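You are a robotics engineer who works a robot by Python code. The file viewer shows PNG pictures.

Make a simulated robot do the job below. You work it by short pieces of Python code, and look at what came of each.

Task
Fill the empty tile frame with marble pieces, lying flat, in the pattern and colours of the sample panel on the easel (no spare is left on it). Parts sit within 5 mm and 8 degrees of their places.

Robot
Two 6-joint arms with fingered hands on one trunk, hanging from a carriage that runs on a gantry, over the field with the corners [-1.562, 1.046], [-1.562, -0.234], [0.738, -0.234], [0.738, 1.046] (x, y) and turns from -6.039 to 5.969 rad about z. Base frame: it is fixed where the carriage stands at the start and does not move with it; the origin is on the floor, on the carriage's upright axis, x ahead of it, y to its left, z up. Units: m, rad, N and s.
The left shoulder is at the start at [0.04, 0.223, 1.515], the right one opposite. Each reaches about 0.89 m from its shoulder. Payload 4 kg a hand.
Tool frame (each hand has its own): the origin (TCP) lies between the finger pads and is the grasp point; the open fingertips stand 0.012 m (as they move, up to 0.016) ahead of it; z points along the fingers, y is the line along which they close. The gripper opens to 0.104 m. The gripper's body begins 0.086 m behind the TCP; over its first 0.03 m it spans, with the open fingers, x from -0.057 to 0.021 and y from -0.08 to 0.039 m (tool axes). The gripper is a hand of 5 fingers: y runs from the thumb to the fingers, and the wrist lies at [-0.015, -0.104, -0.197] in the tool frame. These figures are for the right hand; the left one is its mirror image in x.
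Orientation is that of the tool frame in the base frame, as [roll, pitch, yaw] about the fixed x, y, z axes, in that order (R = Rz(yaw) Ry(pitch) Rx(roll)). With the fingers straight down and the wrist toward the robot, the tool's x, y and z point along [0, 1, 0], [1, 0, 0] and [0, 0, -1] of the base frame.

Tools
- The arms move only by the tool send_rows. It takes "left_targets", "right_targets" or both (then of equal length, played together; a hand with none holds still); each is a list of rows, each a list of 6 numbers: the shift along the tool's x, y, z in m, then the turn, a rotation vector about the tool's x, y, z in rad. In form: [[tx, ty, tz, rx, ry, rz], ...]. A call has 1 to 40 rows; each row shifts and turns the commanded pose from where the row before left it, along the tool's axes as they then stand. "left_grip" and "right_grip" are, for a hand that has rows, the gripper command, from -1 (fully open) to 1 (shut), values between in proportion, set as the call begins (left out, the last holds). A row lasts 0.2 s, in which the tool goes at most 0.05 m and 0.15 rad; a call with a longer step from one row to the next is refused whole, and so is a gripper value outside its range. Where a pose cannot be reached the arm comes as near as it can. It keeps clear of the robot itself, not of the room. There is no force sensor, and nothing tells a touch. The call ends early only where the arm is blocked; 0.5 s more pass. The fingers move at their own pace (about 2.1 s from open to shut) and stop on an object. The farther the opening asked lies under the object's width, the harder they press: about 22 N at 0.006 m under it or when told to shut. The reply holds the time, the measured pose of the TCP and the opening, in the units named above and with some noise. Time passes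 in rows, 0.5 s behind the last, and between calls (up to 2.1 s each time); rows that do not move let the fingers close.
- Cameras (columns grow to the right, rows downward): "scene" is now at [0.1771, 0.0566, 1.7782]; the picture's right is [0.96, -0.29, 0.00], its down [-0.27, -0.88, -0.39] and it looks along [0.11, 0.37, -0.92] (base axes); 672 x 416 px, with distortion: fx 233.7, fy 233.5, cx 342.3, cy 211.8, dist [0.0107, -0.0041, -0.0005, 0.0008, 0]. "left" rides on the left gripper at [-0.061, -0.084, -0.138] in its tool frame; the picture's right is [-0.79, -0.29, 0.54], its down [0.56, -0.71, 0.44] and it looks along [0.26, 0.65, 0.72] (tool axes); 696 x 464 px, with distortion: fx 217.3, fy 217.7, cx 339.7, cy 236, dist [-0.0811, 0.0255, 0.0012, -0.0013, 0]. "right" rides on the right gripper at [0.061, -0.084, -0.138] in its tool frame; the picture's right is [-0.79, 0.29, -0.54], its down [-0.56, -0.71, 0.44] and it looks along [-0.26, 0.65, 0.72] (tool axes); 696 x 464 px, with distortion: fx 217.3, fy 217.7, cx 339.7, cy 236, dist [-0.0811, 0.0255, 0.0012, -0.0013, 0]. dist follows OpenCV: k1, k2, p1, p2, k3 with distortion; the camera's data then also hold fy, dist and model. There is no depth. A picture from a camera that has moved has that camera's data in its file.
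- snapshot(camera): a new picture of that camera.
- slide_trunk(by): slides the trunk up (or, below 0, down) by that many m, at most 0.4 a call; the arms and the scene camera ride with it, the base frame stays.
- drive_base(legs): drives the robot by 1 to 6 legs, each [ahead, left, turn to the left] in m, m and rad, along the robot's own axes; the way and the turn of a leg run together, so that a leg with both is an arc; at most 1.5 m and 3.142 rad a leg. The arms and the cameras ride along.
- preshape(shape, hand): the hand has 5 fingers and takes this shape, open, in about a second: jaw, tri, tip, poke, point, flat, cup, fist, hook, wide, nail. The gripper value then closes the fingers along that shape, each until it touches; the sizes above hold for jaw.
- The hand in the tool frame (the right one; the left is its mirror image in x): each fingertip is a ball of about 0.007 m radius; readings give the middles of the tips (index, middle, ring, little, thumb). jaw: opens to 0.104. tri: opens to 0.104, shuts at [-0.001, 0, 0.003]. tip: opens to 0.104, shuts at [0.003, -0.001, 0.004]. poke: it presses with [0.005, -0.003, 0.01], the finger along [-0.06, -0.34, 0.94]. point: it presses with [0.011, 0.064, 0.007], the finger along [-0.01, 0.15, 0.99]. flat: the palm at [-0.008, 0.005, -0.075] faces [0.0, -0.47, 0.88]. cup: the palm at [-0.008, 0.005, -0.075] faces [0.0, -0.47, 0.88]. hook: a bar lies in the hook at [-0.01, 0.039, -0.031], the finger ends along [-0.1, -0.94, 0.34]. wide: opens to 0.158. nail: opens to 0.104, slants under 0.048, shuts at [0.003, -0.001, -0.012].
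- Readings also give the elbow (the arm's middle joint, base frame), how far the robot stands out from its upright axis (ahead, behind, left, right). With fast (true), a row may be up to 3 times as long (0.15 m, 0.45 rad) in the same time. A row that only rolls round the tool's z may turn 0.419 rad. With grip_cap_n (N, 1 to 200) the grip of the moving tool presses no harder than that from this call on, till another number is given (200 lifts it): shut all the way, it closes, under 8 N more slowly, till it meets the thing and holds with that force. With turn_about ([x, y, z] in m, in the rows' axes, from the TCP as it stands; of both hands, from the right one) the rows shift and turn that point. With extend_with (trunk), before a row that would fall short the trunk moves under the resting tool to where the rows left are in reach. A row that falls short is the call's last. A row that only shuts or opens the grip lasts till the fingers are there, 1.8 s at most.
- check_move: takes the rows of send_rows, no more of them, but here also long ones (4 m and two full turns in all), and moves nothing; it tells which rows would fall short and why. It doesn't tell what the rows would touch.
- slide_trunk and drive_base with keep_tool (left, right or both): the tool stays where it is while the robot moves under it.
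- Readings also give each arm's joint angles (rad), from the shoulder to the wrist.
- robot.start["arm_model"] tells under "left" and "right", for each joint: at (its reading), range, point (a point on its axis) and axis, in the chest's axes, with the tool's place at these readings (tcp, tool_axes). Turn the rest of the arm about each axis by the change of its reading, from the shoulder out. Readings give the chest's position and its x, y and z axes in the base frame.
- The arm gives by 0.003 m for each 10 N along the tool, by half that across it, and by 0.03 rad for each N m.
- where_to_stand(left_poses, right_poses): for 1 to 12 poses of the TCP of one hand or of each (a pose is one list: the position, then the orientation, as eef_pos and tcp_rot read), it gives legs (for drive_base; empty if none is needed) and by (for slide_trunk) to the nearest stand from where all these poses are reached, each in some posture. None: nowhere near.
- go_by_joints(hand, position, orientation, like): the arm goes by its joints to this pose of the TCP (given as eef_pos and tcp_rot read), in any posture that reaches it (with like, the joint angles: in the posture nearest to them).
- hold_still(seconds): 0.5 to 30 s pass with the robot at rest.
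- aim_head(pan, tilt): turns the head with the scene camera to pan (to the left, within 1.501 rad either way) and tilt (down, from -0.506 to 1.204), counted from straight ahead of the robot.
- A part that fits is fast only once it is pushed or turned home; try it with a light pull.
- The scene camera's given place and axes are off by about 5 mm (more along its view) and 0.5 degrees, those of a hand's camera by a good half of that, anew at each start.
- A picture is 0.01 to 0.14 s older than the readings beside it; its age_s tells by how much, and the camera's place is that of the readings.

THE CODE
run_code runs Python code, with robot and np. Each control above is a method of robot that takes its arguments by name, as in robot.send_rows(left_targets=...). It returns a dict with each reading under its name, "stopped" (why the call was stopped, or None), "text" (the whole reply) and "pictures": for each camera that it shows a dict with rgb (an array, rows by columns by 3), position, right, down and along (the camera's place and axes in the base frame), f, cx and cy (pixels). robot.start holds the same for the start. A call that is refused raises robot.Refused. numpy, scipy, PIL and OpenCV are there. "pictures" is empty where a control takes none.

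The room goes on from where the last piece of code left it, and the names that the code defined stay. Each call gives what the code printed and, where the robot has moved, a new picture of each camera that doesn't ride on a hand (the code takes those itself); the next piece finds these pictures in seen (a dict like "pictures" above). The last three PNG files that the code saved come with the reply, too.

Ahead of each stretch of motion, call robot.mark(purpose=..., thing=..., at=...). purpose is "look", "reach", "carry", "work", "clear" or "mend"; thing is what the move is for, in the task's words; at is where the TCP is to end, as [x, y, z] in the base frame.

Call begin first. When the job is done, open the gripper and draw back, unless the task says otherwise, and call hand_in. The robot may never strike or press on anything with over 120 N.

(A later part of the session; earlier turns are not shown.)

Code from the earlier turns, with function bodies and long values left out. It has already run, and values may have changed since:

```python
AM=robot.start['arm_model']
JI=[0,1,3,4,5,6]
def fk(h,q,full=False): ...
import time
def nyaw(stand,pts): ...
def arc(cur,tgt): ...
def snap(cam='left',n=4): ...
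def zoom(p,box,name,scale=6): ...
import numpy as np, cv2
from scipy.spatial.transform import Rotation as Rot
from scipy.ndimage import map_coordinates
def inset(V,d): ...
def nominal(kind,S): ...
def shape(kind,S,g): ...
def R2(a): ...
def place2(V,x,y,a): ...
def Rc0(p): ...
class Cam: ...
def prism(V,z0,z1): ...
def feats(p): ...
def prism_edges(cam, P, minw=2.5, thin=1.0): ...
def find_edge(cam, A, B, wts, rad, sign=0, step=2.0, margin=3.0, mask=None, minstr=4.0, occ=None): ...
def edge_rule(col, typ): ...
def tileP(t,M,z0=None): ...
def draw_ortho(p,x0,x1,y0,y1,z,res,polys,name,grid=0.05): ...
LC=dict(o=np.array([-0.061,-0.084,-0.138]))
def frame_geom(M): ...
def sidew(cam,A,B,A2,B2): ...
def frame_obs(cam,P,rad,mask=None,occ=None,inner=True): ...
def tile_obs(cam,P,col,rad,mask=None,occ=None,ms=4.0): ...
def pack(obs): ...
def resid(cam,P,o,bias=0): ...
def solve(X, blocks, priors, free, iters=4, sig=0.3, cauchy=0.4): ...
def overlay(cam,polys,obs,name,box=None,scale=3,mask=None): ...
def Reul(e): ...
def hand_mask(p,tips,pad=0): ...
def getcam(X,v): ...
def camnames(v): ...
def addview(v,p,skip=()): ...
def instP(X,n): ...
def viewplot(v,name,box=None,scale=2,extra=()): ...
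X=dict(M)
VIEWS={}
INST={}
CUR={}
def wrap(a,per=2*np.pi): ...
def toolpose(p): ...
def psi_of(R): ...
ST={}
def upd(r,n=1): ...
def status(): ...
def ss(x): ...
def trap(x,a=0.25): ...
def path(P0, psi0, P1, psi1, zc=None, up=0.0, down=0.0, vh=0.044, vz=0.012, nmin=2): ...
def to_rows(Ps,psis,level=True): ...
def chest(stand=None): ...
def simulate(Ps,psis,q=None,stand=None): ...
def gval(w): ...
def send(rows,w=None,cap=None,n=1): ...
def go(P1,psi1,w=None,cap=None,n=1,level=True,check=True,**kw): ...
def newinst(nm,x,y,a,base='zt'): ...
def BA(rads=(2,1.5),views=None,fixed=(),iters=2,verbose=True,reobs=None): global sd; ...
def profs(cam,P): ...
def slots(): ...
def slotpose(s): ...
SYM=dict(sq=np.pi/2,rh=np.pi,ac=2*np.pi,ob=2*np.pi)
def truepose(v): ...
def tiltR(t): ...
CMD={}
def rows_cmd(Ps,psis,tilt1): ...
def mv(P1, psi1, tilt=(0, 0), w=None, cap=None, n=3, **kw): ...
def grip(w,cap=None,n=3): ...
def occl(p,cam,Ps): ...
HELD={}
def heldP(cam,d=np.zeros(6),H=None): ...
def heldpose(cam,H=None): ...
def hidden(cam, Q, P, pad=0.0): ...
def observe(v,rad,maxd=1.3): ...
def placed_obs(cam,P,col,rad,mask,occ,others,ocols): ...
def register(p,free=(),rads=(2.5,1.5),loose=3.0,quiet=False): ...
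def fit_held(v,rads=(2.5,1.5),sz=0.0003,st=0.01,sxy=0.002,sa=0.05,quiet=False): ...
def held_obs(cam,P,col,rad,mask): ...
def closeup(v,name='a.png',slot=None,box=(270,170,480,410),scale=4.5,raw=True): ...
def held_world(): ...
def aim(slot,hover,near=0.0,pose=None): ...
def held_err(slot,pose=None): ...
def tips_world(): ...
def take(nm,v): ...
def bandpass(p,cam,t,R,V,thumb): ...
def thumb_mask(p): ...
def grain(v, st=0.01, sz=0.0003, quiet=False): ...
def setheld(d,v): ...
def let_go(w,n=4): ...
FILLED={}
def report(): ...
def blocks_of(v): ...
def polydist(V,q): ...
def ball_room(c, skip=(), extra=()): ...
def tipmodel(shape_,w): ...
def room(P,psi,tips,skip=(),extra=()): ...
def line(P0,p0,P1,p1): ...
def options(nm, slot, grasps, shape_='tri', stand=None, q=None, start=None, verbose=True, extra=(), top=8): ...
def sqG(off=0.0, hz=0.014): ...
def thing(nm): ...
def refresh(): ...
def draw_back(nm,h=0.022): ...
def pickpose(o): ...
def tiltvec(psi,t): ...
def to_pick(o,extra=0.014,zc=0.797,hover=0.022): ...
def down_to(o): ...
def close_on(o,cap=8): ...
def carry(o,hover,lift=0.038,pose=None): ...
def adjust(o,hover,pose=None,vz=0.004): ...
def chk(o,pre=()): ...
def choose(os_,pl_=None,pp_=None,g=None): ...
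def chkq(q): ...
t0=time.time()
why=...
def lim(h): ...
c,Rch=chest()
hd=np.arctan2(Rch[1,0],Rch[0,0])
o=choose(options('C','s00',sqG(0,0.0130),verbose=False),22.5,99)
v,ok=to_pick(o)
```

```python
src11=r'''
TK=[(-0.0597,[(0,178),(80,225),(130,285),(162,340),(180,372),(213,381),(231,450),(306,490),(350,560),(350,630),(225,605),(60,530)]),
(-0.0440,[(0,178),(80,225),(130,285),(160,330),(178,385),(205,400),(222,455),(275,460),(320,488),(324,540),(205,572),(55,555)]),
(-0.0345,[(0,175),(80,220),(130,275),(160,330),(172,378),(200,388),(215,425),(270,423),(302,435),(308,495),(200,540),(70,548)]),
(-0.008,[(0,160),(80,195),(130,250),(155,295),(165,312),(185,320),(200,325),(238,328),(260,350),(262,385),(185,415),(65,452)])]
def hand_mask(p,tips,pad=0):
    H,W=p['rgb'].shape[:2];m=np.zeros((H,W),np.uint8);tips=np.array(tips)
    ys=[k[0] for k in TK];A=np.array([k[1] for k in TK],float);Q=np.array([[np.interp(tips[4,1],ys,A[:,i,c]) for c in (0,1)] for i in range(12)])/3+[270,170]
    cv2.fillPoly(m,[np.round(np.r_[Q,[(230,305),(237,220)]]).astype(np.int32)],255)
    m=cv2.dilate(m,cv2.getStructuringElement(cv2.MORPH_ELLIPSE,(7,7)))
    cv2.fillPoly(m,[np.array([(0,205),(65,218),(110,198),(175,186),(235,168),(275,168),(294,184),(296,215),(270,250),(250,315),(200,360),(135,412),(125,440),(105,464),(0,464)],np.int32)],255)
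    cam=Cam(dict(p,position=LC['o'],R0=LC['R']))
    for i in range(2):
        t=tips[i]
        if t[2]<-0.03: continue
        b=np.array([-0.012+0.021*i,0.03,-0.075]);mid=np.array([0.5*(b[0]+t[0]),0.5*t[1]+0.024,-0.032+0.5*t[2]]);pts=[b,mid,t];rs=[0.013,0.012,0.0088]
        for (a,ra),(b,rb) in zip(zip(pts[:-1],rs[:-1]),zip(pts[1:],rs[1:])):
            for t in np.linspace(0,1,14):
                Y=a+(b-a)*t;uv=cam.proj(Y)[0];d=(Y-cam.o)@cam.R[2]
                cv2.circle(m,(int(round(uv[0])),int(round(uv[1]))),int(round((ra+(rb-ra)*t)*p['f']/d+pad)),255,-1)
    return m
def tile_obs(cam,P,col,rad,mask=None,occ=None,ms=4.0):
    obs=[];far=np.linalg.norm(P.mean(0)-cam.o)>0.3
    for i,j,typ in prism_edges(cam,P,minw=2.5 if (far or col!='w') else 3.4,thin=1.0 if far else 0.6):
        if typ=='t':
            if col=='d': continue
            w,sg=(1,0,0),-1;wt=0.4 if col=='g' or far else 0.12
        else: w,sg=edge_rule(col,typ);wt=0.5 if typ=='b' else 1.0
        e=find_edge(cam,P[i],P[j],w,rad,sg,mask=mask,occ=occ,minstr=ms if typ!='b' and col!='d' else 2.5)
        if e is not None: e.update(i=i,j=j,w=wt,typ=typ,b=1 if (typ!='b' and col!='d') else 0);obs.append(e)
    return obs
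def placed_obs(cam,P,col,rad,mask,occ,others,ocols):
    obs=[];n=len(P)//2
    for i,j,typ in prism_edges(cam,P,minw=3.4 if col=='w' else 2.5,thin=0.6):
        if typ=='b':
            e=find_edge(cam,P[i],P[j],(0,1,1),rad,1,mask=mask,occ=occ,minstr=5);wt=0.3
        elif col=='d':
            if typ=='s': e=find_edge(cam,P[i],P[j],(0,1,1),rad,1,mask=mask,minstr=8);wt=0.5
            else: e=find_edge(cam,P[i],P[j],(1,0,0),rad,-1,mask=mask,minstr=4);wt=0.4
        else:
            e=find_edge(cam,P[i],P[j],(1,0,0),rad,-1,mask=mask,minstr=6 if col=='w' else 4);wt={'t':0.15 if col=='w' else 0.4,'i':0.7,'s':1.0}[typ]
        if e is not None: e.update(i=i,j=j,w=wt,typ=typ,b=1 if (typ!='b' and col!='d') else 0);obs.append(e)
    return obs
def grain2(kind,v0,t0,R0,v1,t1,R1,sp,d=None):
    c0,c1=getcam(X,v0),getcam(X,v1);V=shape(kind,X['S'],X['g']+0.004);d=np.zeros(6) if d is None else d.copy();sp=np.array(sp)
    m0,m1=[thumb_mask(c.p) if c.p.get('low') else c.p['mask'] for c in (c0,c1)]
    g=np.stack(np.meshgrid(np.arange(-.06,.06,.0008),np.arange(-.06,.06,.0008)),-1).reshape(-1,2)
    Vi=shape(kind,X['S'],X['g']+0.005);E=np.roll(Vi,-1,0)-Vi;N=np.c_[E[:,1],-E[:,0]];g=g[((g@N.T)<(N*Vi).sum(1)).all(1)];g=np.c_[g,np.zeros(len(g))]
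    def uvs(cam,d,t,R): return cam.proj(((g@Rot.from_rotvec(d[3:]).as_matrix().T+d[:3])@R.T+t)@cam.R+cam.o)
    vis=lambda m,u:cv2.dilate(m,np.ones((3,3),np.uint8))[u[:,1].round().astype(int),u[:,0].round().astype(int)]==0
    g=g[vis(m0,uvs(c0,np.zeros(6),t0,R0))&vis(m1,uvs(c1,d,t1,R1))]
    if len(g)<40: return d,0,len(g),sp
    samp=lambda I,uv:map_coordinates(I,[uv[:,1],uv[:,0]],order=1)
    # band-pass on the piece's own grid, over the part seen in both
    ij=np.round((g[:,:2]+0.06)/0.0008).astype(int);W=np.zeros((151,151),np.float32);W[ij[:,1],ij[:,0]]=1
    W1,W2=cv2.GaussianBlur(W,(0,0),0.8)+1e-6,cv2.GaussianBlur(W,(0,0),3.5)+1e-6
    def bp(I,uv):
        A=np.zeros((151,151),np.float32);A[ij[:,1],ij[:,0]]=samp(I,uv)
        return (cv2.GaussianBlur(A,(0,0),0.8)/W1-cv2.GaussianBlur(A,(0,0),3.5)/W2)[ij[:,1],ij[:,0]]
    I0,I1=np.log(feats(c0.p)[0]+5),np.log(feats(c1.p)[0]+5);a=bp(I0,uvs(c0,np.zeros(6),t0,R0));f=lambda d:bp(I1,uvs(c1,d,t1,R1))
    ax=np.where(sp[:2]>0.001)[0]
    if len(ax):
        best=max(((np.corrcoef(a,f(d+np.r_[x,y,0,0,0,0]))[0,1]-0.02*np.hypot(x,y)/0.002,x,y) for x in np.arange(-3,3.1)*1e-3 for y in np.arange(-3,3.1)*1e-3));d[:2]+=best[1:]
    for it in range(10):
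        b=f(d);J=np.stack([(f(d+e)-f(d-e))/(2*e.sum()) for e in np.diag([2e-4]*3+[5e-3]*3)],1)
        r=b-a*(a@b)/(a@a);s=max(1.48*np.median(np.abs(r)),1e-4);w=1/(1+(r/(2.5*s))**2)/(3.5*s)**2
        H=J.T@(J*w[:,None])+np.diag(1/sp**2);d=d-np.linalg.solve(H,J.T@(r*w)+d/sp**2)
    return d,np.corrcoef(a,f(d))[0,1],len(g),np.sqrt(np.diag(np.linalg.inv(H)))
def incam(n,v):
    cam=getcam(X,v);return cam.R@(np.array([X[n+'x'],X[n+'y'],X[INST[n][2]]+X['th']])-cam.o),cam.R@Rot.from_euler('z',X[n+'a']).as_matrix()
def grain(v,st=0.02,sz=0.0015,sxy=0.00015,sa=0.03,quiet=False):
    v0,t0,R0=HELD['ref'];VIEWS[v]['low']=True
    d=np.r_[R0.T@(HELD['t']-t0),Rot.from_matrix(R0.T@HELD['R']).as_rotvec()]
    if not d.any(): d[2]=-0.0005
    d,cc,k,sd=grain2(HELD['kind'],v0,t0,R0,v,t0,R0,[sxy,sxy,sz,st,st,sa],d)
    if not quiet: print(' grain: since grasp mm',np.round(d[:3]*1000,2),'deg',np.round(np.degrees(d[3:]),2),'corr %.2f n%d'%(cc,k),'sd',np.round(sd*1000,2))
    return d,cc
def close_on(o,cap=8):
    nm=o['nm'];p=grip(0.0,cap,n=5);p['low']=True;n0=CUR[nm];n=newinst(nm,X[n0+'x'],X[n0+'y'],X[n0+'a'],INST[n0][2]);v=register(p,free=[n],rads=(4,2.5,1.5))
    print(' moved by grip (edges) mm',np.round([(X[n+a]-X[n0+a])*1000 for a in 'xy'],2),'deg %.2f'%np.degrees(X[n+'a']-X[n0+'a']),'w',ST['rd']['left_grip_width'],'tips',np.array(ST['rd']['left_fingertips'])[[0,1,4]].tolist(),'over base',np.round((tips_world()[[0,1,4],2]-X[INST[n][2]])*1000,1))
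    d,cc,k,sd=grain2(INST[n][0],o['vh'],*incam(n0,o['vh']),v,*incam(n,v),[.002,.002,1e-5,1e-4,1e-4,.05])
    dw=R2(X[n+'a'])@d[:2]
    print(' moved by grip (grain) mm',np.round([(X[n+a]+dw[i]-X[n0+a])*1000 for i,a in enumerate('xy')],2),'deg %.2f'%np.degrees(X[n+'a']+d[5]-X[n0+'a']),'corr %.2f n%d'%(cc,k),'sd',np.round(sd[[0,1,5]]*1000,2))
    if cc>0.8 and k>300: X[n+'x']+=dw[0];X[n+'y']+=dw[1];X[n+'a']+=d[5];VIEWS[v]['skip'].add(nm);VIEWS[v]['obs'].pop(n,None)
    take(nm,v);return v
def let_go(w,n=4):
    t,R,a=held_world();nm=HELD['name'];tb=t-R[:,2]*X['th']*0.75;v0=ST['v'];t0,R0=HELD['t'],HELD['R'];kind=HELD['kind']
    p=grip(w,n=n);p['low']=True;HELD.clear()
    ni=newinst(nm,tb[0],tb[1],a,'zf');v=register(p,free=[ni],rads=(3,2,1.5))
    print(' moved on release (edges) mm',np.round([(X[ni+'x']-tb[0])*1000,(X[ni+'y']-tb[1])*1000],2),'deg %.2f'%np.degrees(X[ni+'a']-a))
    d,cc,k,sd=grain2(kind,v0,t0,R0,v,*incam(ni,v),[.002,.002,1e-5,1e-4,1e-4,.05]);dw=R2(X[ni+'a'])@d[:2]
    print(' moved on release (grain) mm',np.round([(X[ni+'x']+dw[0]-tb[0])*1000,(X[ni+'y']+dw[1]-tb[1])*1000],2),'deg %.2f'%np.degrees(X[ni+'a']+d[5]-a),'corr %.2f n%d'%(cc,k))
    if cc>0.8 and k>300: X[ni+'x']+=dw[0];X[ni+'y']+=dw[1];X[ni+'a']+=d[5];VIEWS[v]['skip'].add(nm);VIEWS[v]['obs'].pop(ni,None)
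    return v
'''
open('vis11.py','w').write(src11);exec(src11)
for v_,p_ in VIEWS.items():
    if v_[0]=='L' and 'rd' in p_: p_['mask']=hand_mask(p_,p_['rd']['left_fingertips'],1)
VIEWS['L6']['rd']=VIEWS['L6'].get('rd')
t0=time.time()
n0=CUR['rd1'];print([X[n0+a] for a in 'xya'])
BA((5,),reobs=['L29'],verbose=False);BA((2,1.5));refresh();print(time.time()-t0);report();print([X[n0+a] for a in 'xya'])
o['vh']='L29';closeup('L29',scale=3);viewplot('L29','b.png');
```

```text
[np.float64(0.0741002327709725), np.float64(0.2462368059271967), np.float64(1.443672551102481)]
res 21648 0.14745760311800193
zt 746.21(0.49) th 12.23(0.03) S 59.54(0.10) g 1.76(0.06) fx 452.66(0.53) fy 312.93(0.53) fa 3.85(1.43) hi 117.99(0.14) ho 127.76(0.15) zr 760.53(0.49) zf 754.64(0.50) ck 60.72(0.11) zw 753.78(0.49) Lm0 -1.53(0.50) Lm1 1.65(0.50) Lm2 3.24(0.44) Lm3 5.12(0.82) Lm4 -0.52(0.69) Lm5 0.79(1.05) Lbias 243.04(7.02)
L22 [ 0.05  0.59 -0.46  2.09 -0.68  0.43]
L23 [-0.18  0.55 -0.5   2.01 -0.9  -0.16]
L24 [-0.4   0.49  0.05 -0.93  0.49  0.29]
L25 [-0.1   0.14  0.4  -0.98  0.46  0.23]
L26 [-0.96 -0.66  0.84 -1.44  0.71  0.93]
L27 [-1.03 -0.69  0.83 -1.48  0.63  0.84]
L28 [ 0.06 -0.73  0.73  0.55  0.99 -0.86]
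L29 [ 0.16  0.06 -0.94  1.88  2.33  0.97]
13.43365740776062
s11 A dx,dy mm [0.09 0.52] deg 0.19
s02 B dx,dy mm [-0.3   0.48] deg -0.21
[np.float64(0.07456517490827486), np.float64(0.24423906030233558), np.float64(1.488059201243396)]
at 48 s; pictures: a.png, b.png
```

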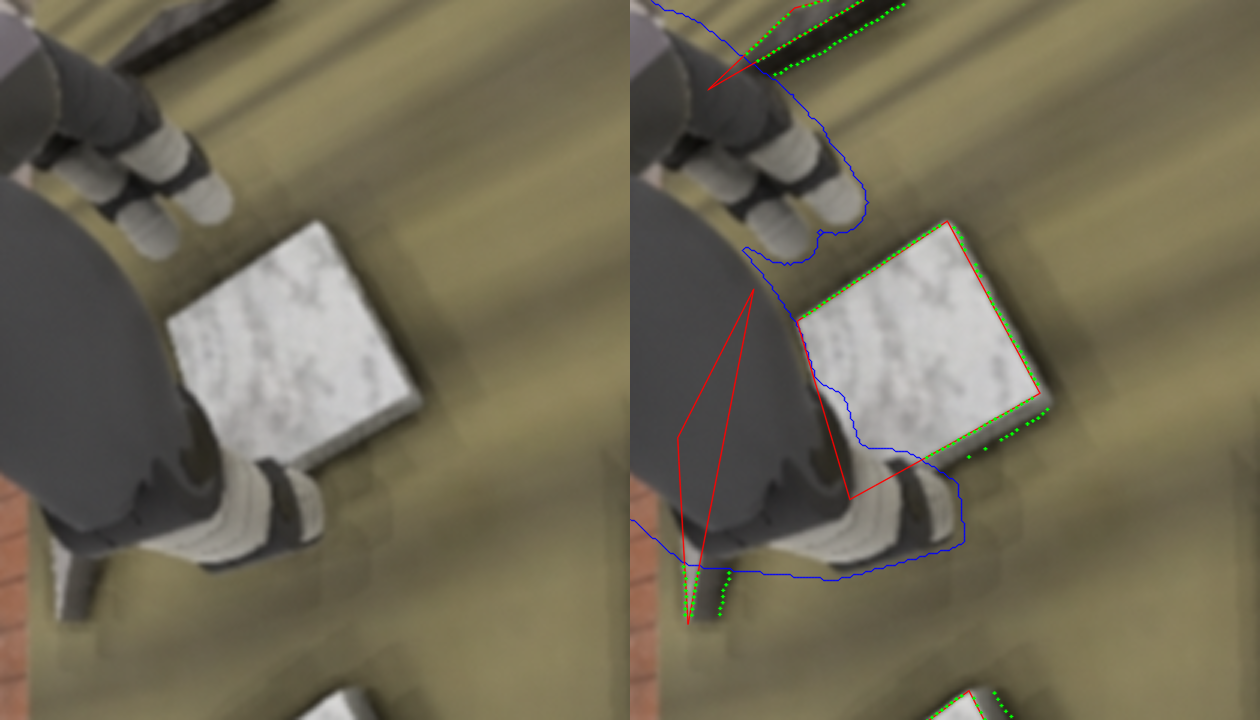

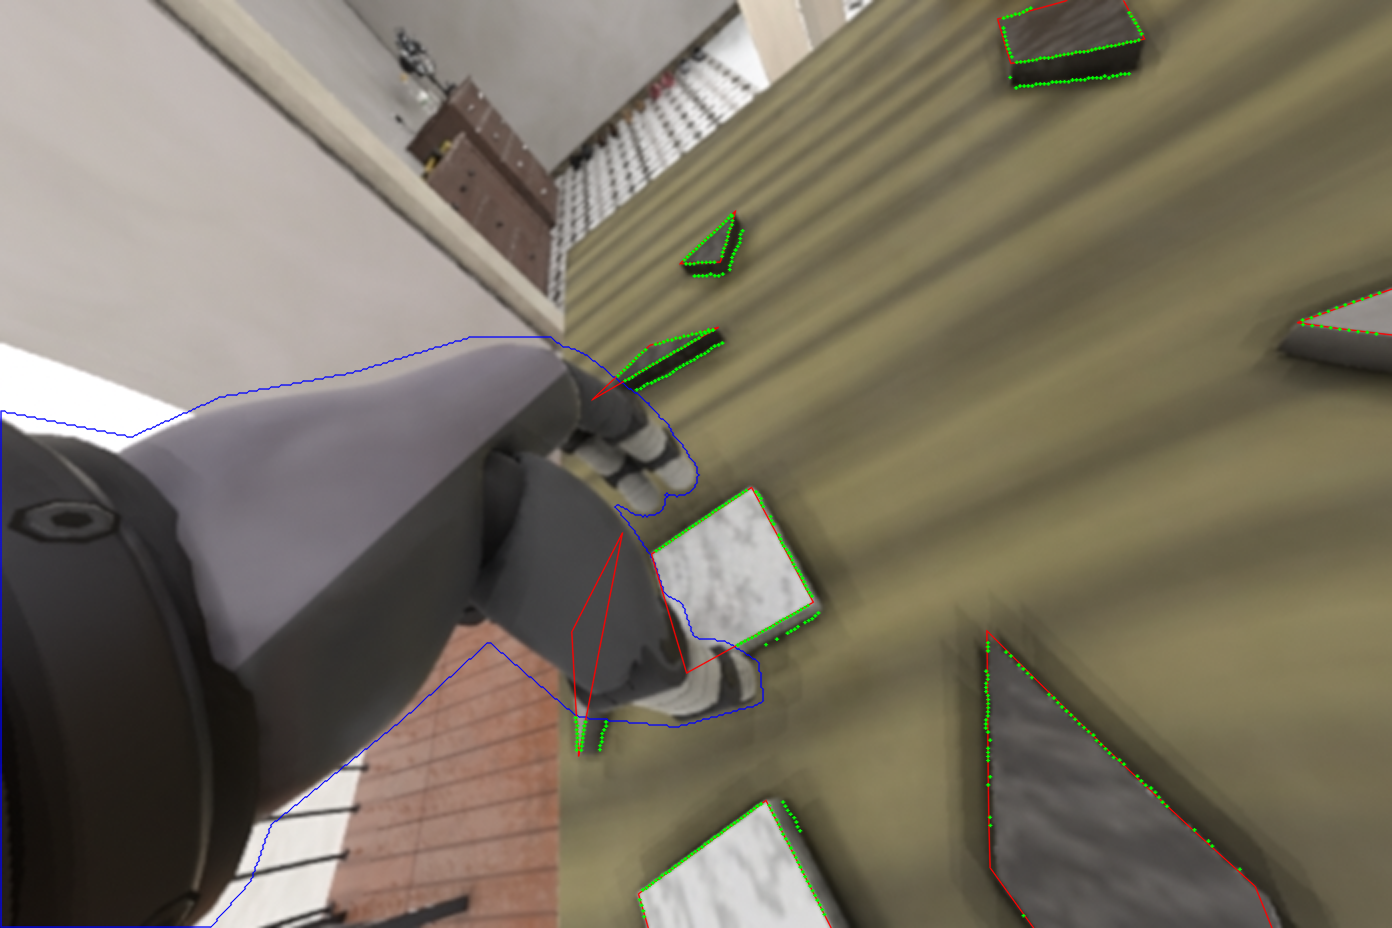

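```python
def pick(o,hmax=11.0,hmin=7.3,wmin=0.0525,cap=8):
    v,e=down_to(o);k=[0,1,4] if ST['rd']['left_shape']=='tri' else [0,4]
    h=(tips_world()[k,2]-X['zt'])*1000
    if np.abs(e[:2]).max()>o.get('tol',0.0025) or h.max()>hmax or h.min()<hmin:
        v,e=down_to(o);h=(tips_world()[k,2]-X['zt'])*1000
    assert np.abs(e[:2]).max()<0.003 and h.max()<hmax+0.2
    v=close_on(o,cap);closeup(v,'a.png',scale=3)
    assert ST['rd']['left_grip_width']>wmin
pick(o)
v,e,cc=carry(o,0.0095);closeup(v,'b.png',slot=o['slot'],scale=3)
print([room(ST['TP']-[0,0,dz],ST['psi'],np.array(ST['rd']['left_fingertips'])[[0,1,4]]) for dz in (0.005,0.007,0.009)])
```

```text
L30 t 49.1 res 0.18 n439 dv [ 0.3 -0.4 -0.6  1.1  2.2  1. ] true-cmd [-1.42  2.03 -1.3 ] -0.14deg tilt [-0.4  6.1]
 at grasp: error in tool axes mm [-0.3   1.66 -0.33] tips over base [10.1 10.3  9.4]
L31 t 50.4 res 0.20 n422 dv [ 0.5 -0.4 -0.6  0.7  2.2  1.3] true-cmd [-1.11  2.   -1.02] -0.15deg tilt [-0.4  6.2]
 moved by grip (edges) mm [ 0.25 -0.06] deg -0.50 w 0.0564 tips [[-0.0094, 0.0337, 0.0027], [0.0106, 0.0339, 0.004], [-0.0002, -0.0387, 0.0031]] over base [11.4 10.1 10. ]
 moved by grip (grain) mm [ 0.04 -0.33] deg 0.35 corr 0.91 n3017 sd [0.04 0.06 2.38]
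L32 t 54.0 res 0.18 n712 dv [0.2 0.  0.8 1.7 0.8 1.1] true-cmd [-1.22 -0.05 -1.28] -0.11deg tilt [-3.   3.4]
 grain: since grasp mm [-0.53 -0.31 -1.34] deg [-1.29  1.71  0.49] corr 0.94 n2906 sd [0.08 0.12 0.2  5.49 6.17 2.48]
 held vs s00 dx,dy mm [-1.   -1.49] deg 0.52 bottom corners over floor [7.8 6.1 8.1 9.8]
[(np.float64(1.2), 'rim', 0), (np.float64(-0.8), 'rim', np.float64(0.8)), (np.float64(-2.8), 'rim', np.float64(2.8))]
at 54 s; pictures: scene, a.png, b.png
```

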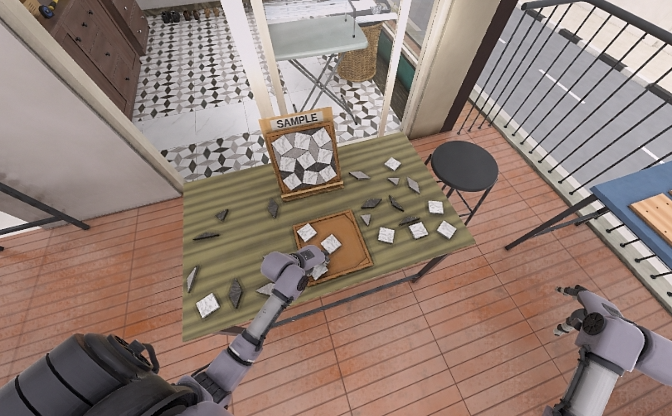

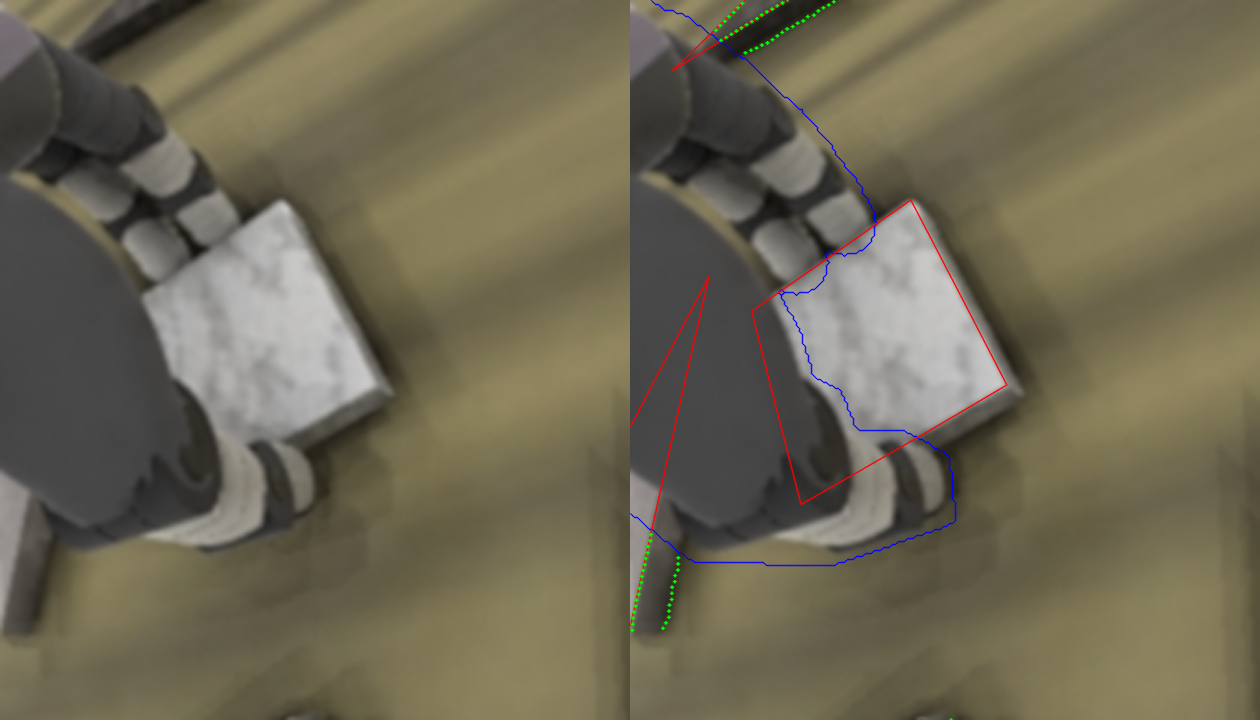

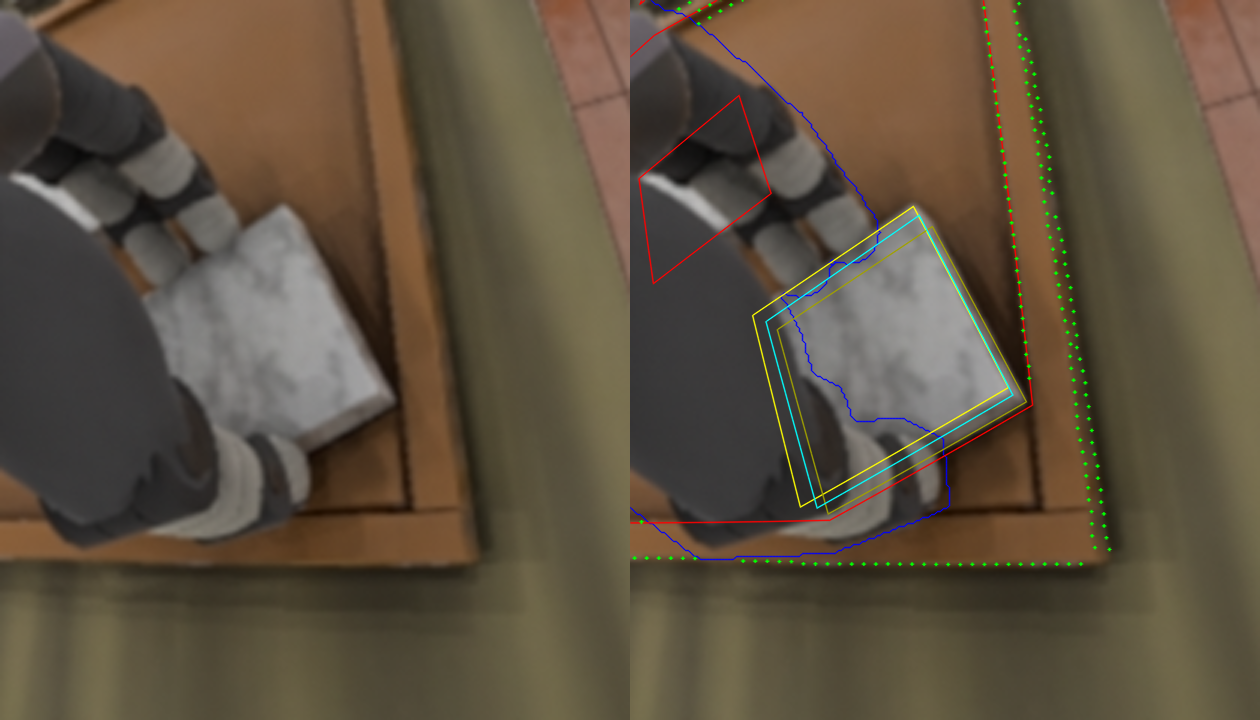

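```python
def intool(t,R,v):
    cam=getcam(X,v);P,Rt=truepose(v);return Rt.T@(cam.R.T@t+cam.o-P),Rt.T@cam.R.T@R
def midtips(v):
    t=np.array(VIEWS[v]['rd']['left_fingertips']);return ((t[0]+t[1])/2+t[4])/2
for v_ in ('L11','L12','L24','L26','L32'):
    H=VIEWS[v_].get('held')
    if H: t,R=intool(H['t'],H['R'],v_);print(v_,np.round(t*1000,2),np.round(midtips(v_)*1000,2),np.round(R[:,2],3))
status()
v0,t0,R0=HELD['ref']
for sxy in (0.00015,0.0005,0.002):
    d,cc=grain('L32',sxy=sxy)
# direct against the hover picture
n0=VIEWS['L29']['inst']['C']
d,cc,k,sd=grain2('sq','L29',*incam(n0,'L29'),'L32',t0,R0,[0.0009,0.0003,0.002,0.03,0.03,0.03],d);print(np.round(d*1000,2),cc,k,np.round(sd*1000,2))
```

```text
L11 [ 0.43  0.48 -0.45] [-0.05  0.18  2.88] [ 0.001 -0.005 -1.   ]
L12 [0.41 0.35 0.22] [-0.05  0.18  2.88] [-0.001  0.003 -1.   ]
L24 [ 5.58 -0.17  0.87] [-0.02 -0.05  3.35] [-0.004  0.026 -1.   ]
L26 [ 5.6  -0.23  1.  ] [-0.02 -0.05  3.35] [-0.     0.035 -0.999]
L32 [ 1.13 -2.26  2.7 ] [ 1.32 -1.85  4.  ] [-0.03   0.037 -0.999]
t 54.0 P [0.377  0.2326 0.7766] psi 22.10 tilt [5.2 4.7] eef-cam [-0.4  0.4  0.3] w 0.052
  tips [[-0.008, 0.0319, 0.004], [0.0101, 0.0317, 0.0044], [0.0016, -0.0355, 0.0038]] q [-0.281  0.009  1.887  0.232 -0.99  -0.38 ]
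 grain: since grasp mm [-0.53 -0.32 -1.35] deg [-1.24  1.68  0.48] corr 0.94 n2867 sd [0.08 0.12 0.2  5.53 6.26 2.49]
 grain: since grasp mm [-0.58 -0.35 -1.39] deg [-1.18  1.62  0.48] corr 0.94 n2867 sd [0.14 0.23 0.37 6.34 6.44 2.59]
 grain: since grasp mm [-0.58 -0.36 -1.37] deg [-1.19  1.6   0.48] corr 0.94 n2867 sd [0.17 0.27 0.43 6.71 6.55 2.64]
[ -0.66  -0.35  -1.43 -22.47  33.86   6.83] 0.8694551019863195 2867 [0.15 0.23 0.38 8.01 8.68 3.44]
at 54 s; pictures: none, as the robot has not moved
```

```python
src12=r'''
def aim3(slot,hover,near=0.0,pose=None,level=1.0):
    t,R,a=held_world();sp=slotpose(slot) if pose is None else pose
    dpsi=near+wrap(sp[2]-a-near,SYM[HELD['kind']])
    ax=np.cross(R[:,2],[0,0,1.]);dR=Rot.from_euler('z',dpsi).as_matrix()@Rot.from_rotvec(ax*level).as_matrix()
    tb=t-R[:,2]*X['th']*0.75
    P=np.array([sp[0],sp[1],X['zf']+0.25*X['th']+hover])-dR@(tb-ST['TP']);Rn=dR@CMD['R']
    return CMD['P']+P-ST['TP'],CMD['psi']+dpsi,Rn[:2,2],P,dR@ST['TR']
def lowest(o,pose=None,gap=0.0006):
    # least height of the piece over the floor at which the fingertips stay clear
    _,_,_,P,R=aim3(o['slot'],0,0,pose);t=np.array(ST['rd']['left_fingertips'])[[0,1,4] if ST['rd']['left_shape']=='tri' else [0,4]]
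    need=0
    for op in (0,0.002,0.004):
        for tt in t:
            g,_,l=ball_room(P+R@(tt+[0,np.sign(tt[1])*op,0]));need=max(need,l)
    return need+gap if need>0 else 0.0008
def adjust(o,hover,pose=None,vz=0.004,level=1.0,**kw):
    Pt,pst,tl,_,_=aim3(o['slot'],hover,0,pose,level)
    p=mv(Pt,pst,tilt=tl,vz=vz,n=4)
    v=register(p);d,cc=grain(v,**kw);setheld(d,v);e=held_err(o['slot'],pose)
    return v,e,cc
def grip(w,cap=None,n=3,rows=1):
    p=send([[0]*6]*rows,w,cap,n);p['cmd']=dict(CMD);p['rows']=0;return p
def release(o,w):
    robot.mark(purpose='clear',thing=thing(o['nm']),at=(ST['TP']+[0,0,0.022]).tolist())
    v=let_go(w);FILLED[o['slot']]=o['nm'];return v
'''
open('vis12.py','w').write(src12);exec(src12)
src11=src11.replace("p=grip(0.0,cap,n=5)","p=grip(0.0,cap,n=5,rows=3)");i0=src11.index('def close_on');exec(src11[i0:])
d,cc=grain('L32',sxy=0.0005);setheld(d,'L32')
hv=lowest(o);print(hv)
v,e,cc=adjust(o,hv,sxy=0.0005);closeup(v,slot=o['slot'],scale=3)
```

```text
grain: since grasp mm [-0.58 -0.35 -1.39] deg [-1.18  1.62  0.48] corr 0.94 n2867 sd [0.14 0.23 0.37 6.34 6.44 2.59]
0.003628617749262219
L33 t 54.9 res 0.17 n621 dv [-0.5  0.   1.6  1.5  1.1  1.5] true-cmd [-1.58 -0.29 -1.52] -0.14deg tilt [-2.8  0.8]
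 grain: since grasp mm [-0.55 -0.42 -1.36] deg [-1.41  1.51  0.49] corr 0.94 n2864 sd [0.15 0.23 0.38 6.39 6.43 2.64]
 held vs s00 dx,dy mm [-0.44 -0.35] deg -0.02 bottom corners over floor [3.7 3.4 3.2 3.4]
at 55 s; pictures: scene, a.png
```

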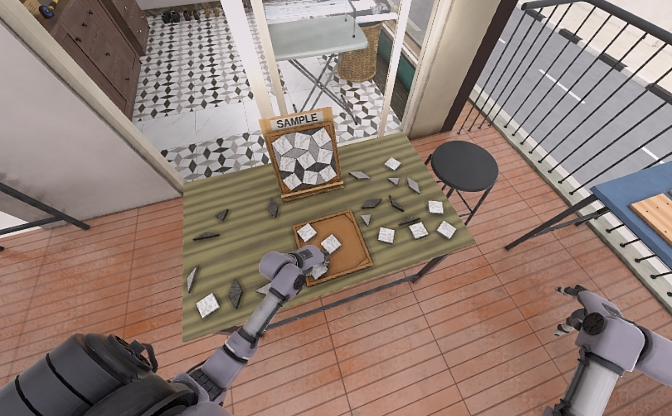

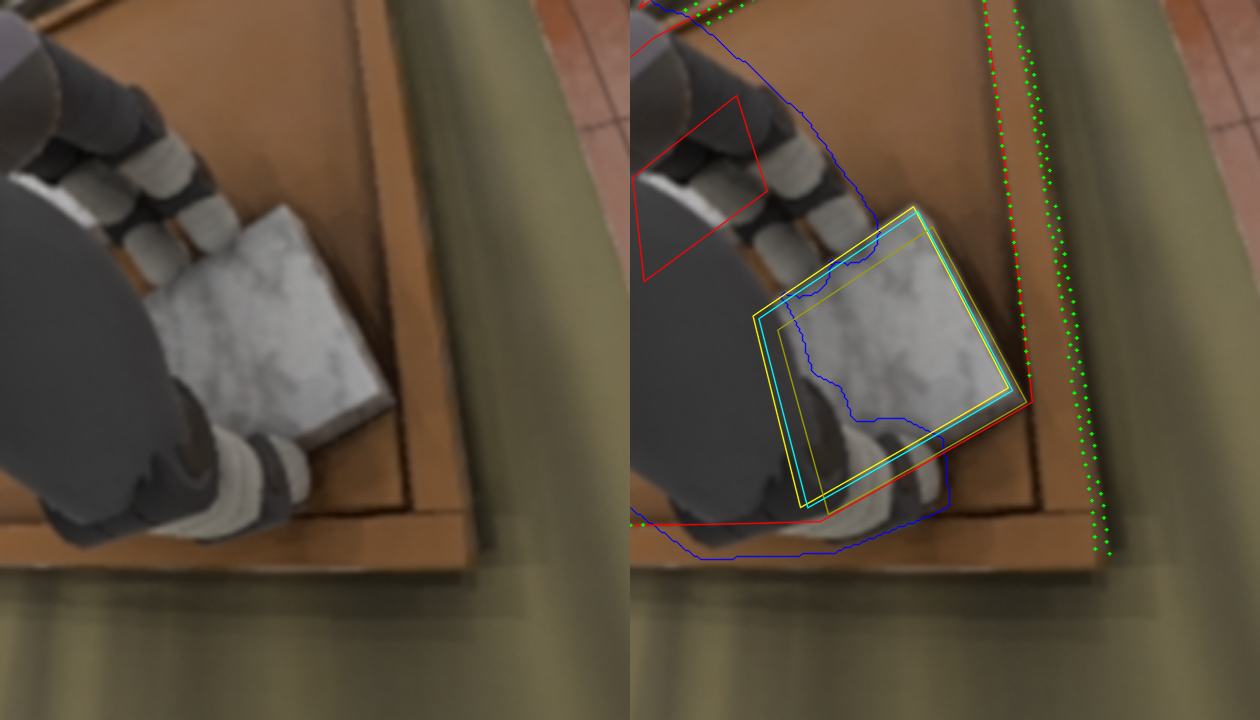

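```python
v=release(o,0.063);report();closeup(v,slot=o['slot'],scale=3)
v=draw_back(o['nm']);report();closeup(v,'b.png',slot=o['slot'],scale=3)
```

```text
L34 t 56.4 res 0.17 n686 dv [-0.4 -0.2  1.5  1.1  0.9  1.4] true-cmd [-1.68 -0.44 -1.68] -0.13deg tilt [-2.9  0.5]
 moved on release (edges) mm [ 0.68 -0.22] deg -0.69
 moved on release (grain) mm [ 0.49 -0.09] deg -0.50 corr 0.90 n2872
s11 A dx,dy mm [0.09 0.52] deg 0.19
s02 B dx,dy mm [-0.3   0.48] deg -0.21
s00 C dx,dy mm [ 0.05 -0.45] deg -0.53
L35 t 57.4 res 0.16 n738 dv [ 1.  -0.2 -0.4 -0.8 -0.2  1.1] true-cmd [-0.92  0.23 -0.65] -0.10deg tilt [-3.   1.2]
 since release mm [0.48 0.03] deg 0.08
s11 A dx,dy mm [0.09 0.52] deg 0.19
s02 B dx,dy mm [-0.3   0.48] deg -0.21
s00 C dx,dy mm [ 0.53 -0.41] deg -0.45
at 57 s; pictures: scene, a.png, b.png
```

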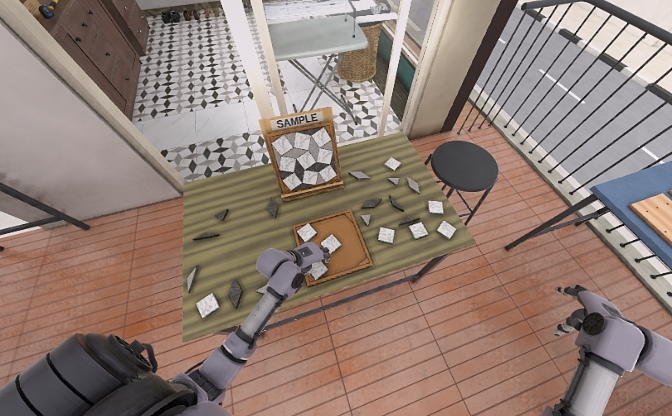

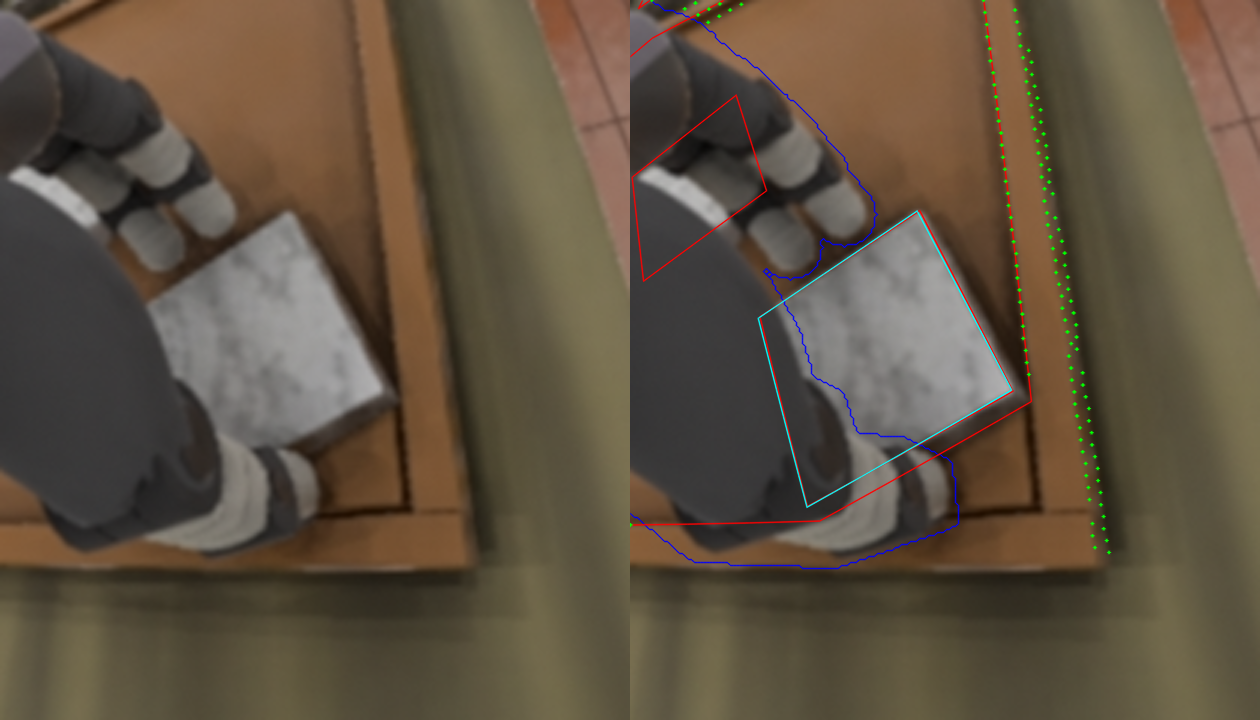

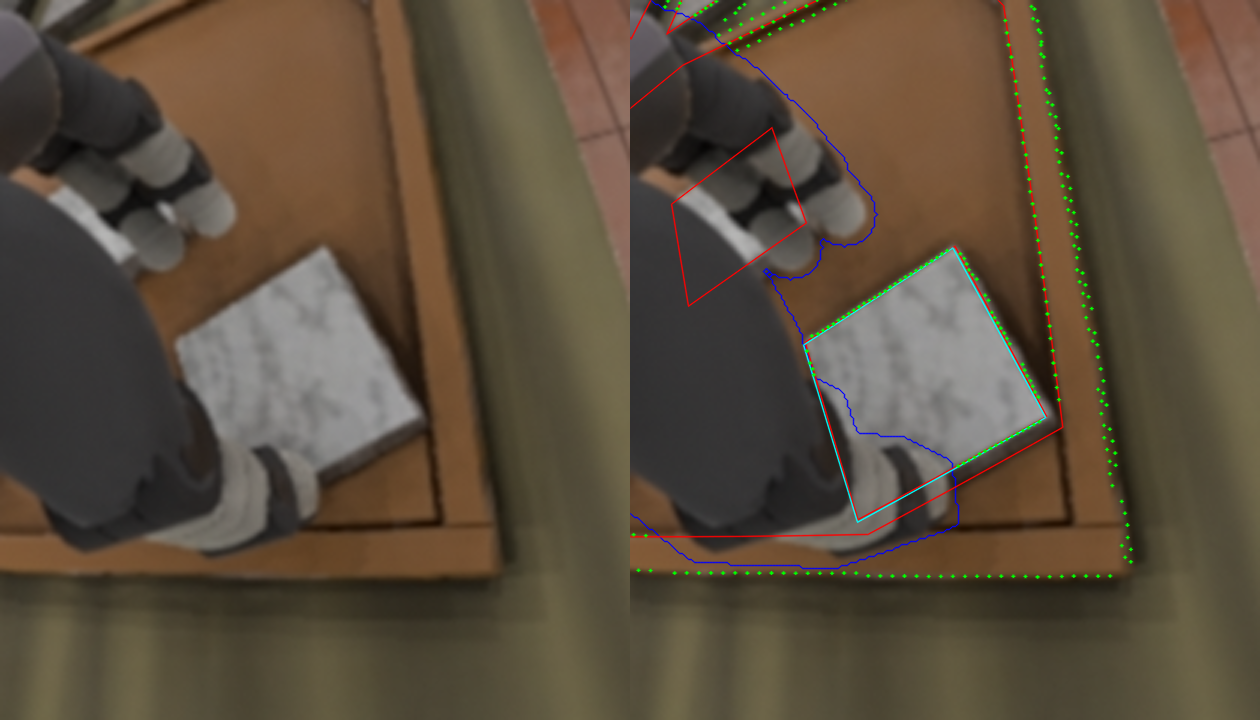

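```python
o=choose(options('D','s10',sqG(0,0.0123)),-22.5,-70)
assert chk(o)
v,ok=to_pick(o);o['vh']=v;print(ok);closeup(v,scale=3);viewplot(v,'b.png');
```

```text
0 D s10 sq3 pick -70 place -22 travel 12.1 margin 0.16 sv 0.045 step 0.29 ['46.5', 'og1', '0'] ['8.0', 'C', '0']
1 D s10 sq1 pick 110 place -22 travel 13.0 margin 0.01 sv 0.072 step 0.37 ['40.2', 'og1', '0'] ['8.0', 'C', '0']
13 every row is in reach
L36 t 61.0 res 0.14 n231 dv [ 0.2 -1.  -0.5 -0.9 -0.9  0.6] true-cmd [-2.22 -0.18 -1.51] 0.08deg tilt [ 1.8 -1.4]
 piece vs map mm [-0.03 -0.12] deg 0.13 points 73 res 0.09
True
at 61 s; pictures: scene, a.png, b.png
```

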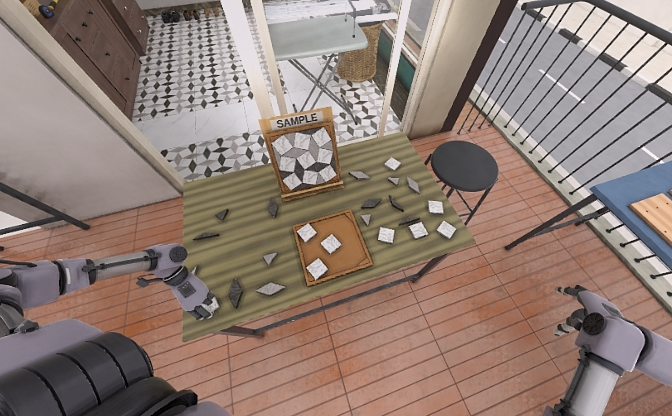

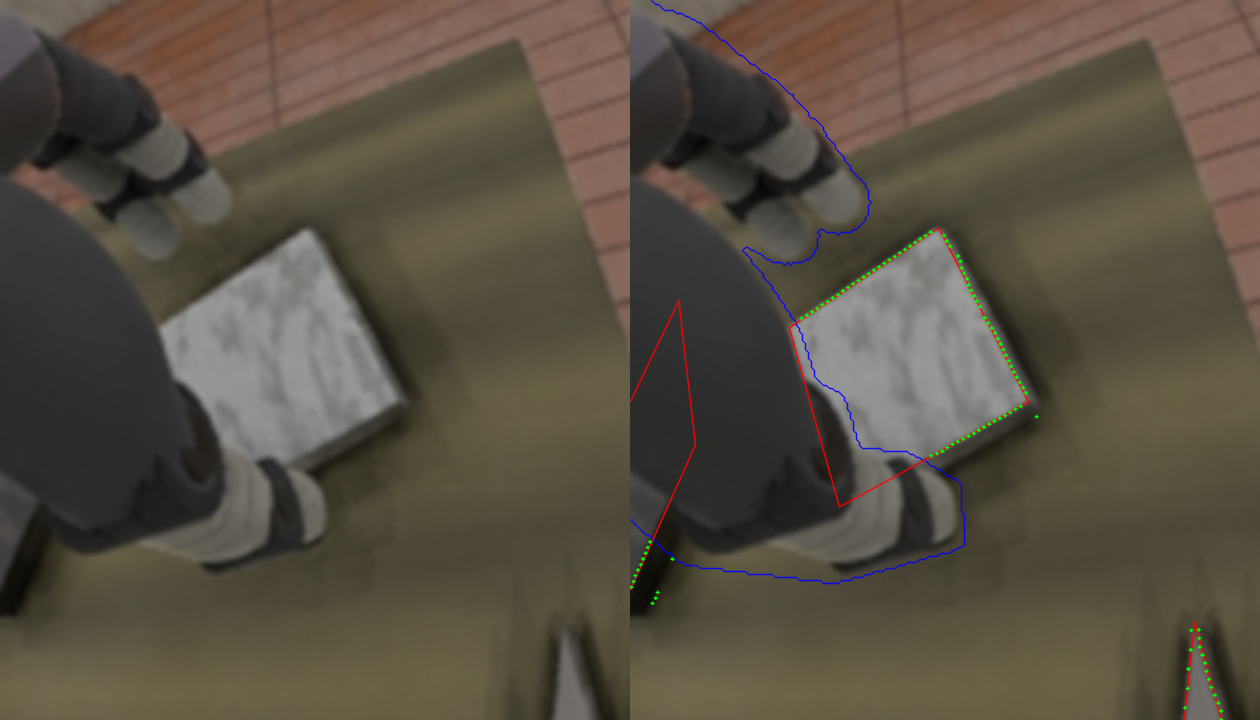

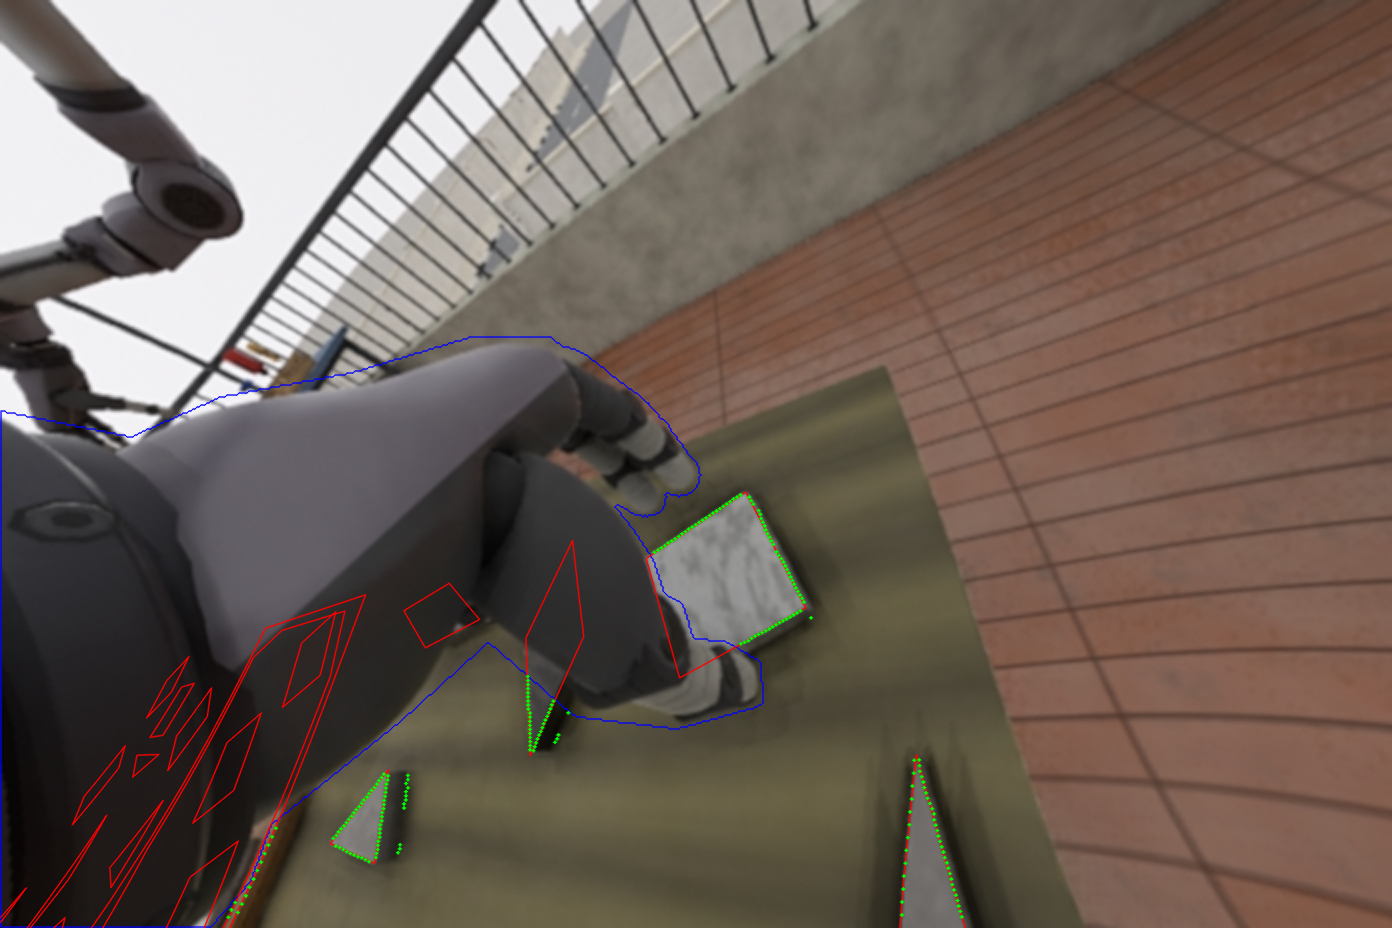

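```python
def carry(o,hover,lift=0.040,pose=None):
    near=o['pl']-o['pp'];Pt,pst=aim(o['slot'],hover+0.0006,near,pose)
    robot.mark(purpose='carry',thing=thing(o['nm']),at=(Pt+ST['TP']-CMD['P']-[0,0,hover]).tolist())
    zc=CMD['P'][2]+lift
    p=mv(Pt,pst,tilt=R2(pst-CMD['psi'])@CMD['R'][:2,2],zc=zc,up=0.027,down=0.004,vz=0.01,n=5)
    v=register(p);d,cc=grain(v);setheld(d,v);return v,held_err(o['slot'],pose),cc
BIAS=np.array([-0.0013,0.0002,-0.0012])
pick(o)
v,e,cc=carry(o,0.015);closeup(v,'b.png',slot=o['slot'],scale=3);print(lowest(o))
```

```text
L37 t 62.4 res 0.22 n230 dv [-0.8 -1.2 -0.5 -1.  -1.2 -0.3] true-cmd [-2.85 -0.14 -1.26] 0.11deg tilt [0.4 0.3]
 at grasp: error in tool axes mm [-0.58 -0.25 -0.25] tips over base [9.  9.2 8.9]
L38 t 64.1 res 0.27 n186 dv [-0.7 -1.3 -0.3 -1.2 -0.4  0.4] true-cmd [-2.78 -0.19 -1.16] 0.16deg tilt [-0.4  0.6]
 moved by grip (edges) mm [-0.35 -2.7 ] deg -11.76 w 0.0526 tips [[-0.008, 0.0325, 0.0035], [0.0101, 0.0324, 0.0038], [0.0009, -0.0355, 0.0033]] over base [9.7 9.4 8.7]
 moved by grip (grain) mm [1.15 0.28] deg -10.81 corr 0.12 n3216 sd [0.11 0.14 5.51]
L39 t 68.0 res 0.16 n512 dv [ 0.7 -0.5 -0.1  0.2  2.2  2.2] true-cmd [-0.81  0.18 -0.9 ] -0.18deg tilt [-3.5 -1.6]
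 grain: since grasp mm [-0.11  0.01 -0.46] deg [ 0.11 -0.41 -0.1 ] corr 0.90 n3213 sd [0.09 0.11 0.19 6.35 5.94 2.65]
 held vs s10 dx,dy mm [1.92 0.3 ] deg -0.44 bottom corners over floor [15.4 15.7 15.4 15.2]
0.0008
at 68 s; pictures: scene, a.png, b.png
```

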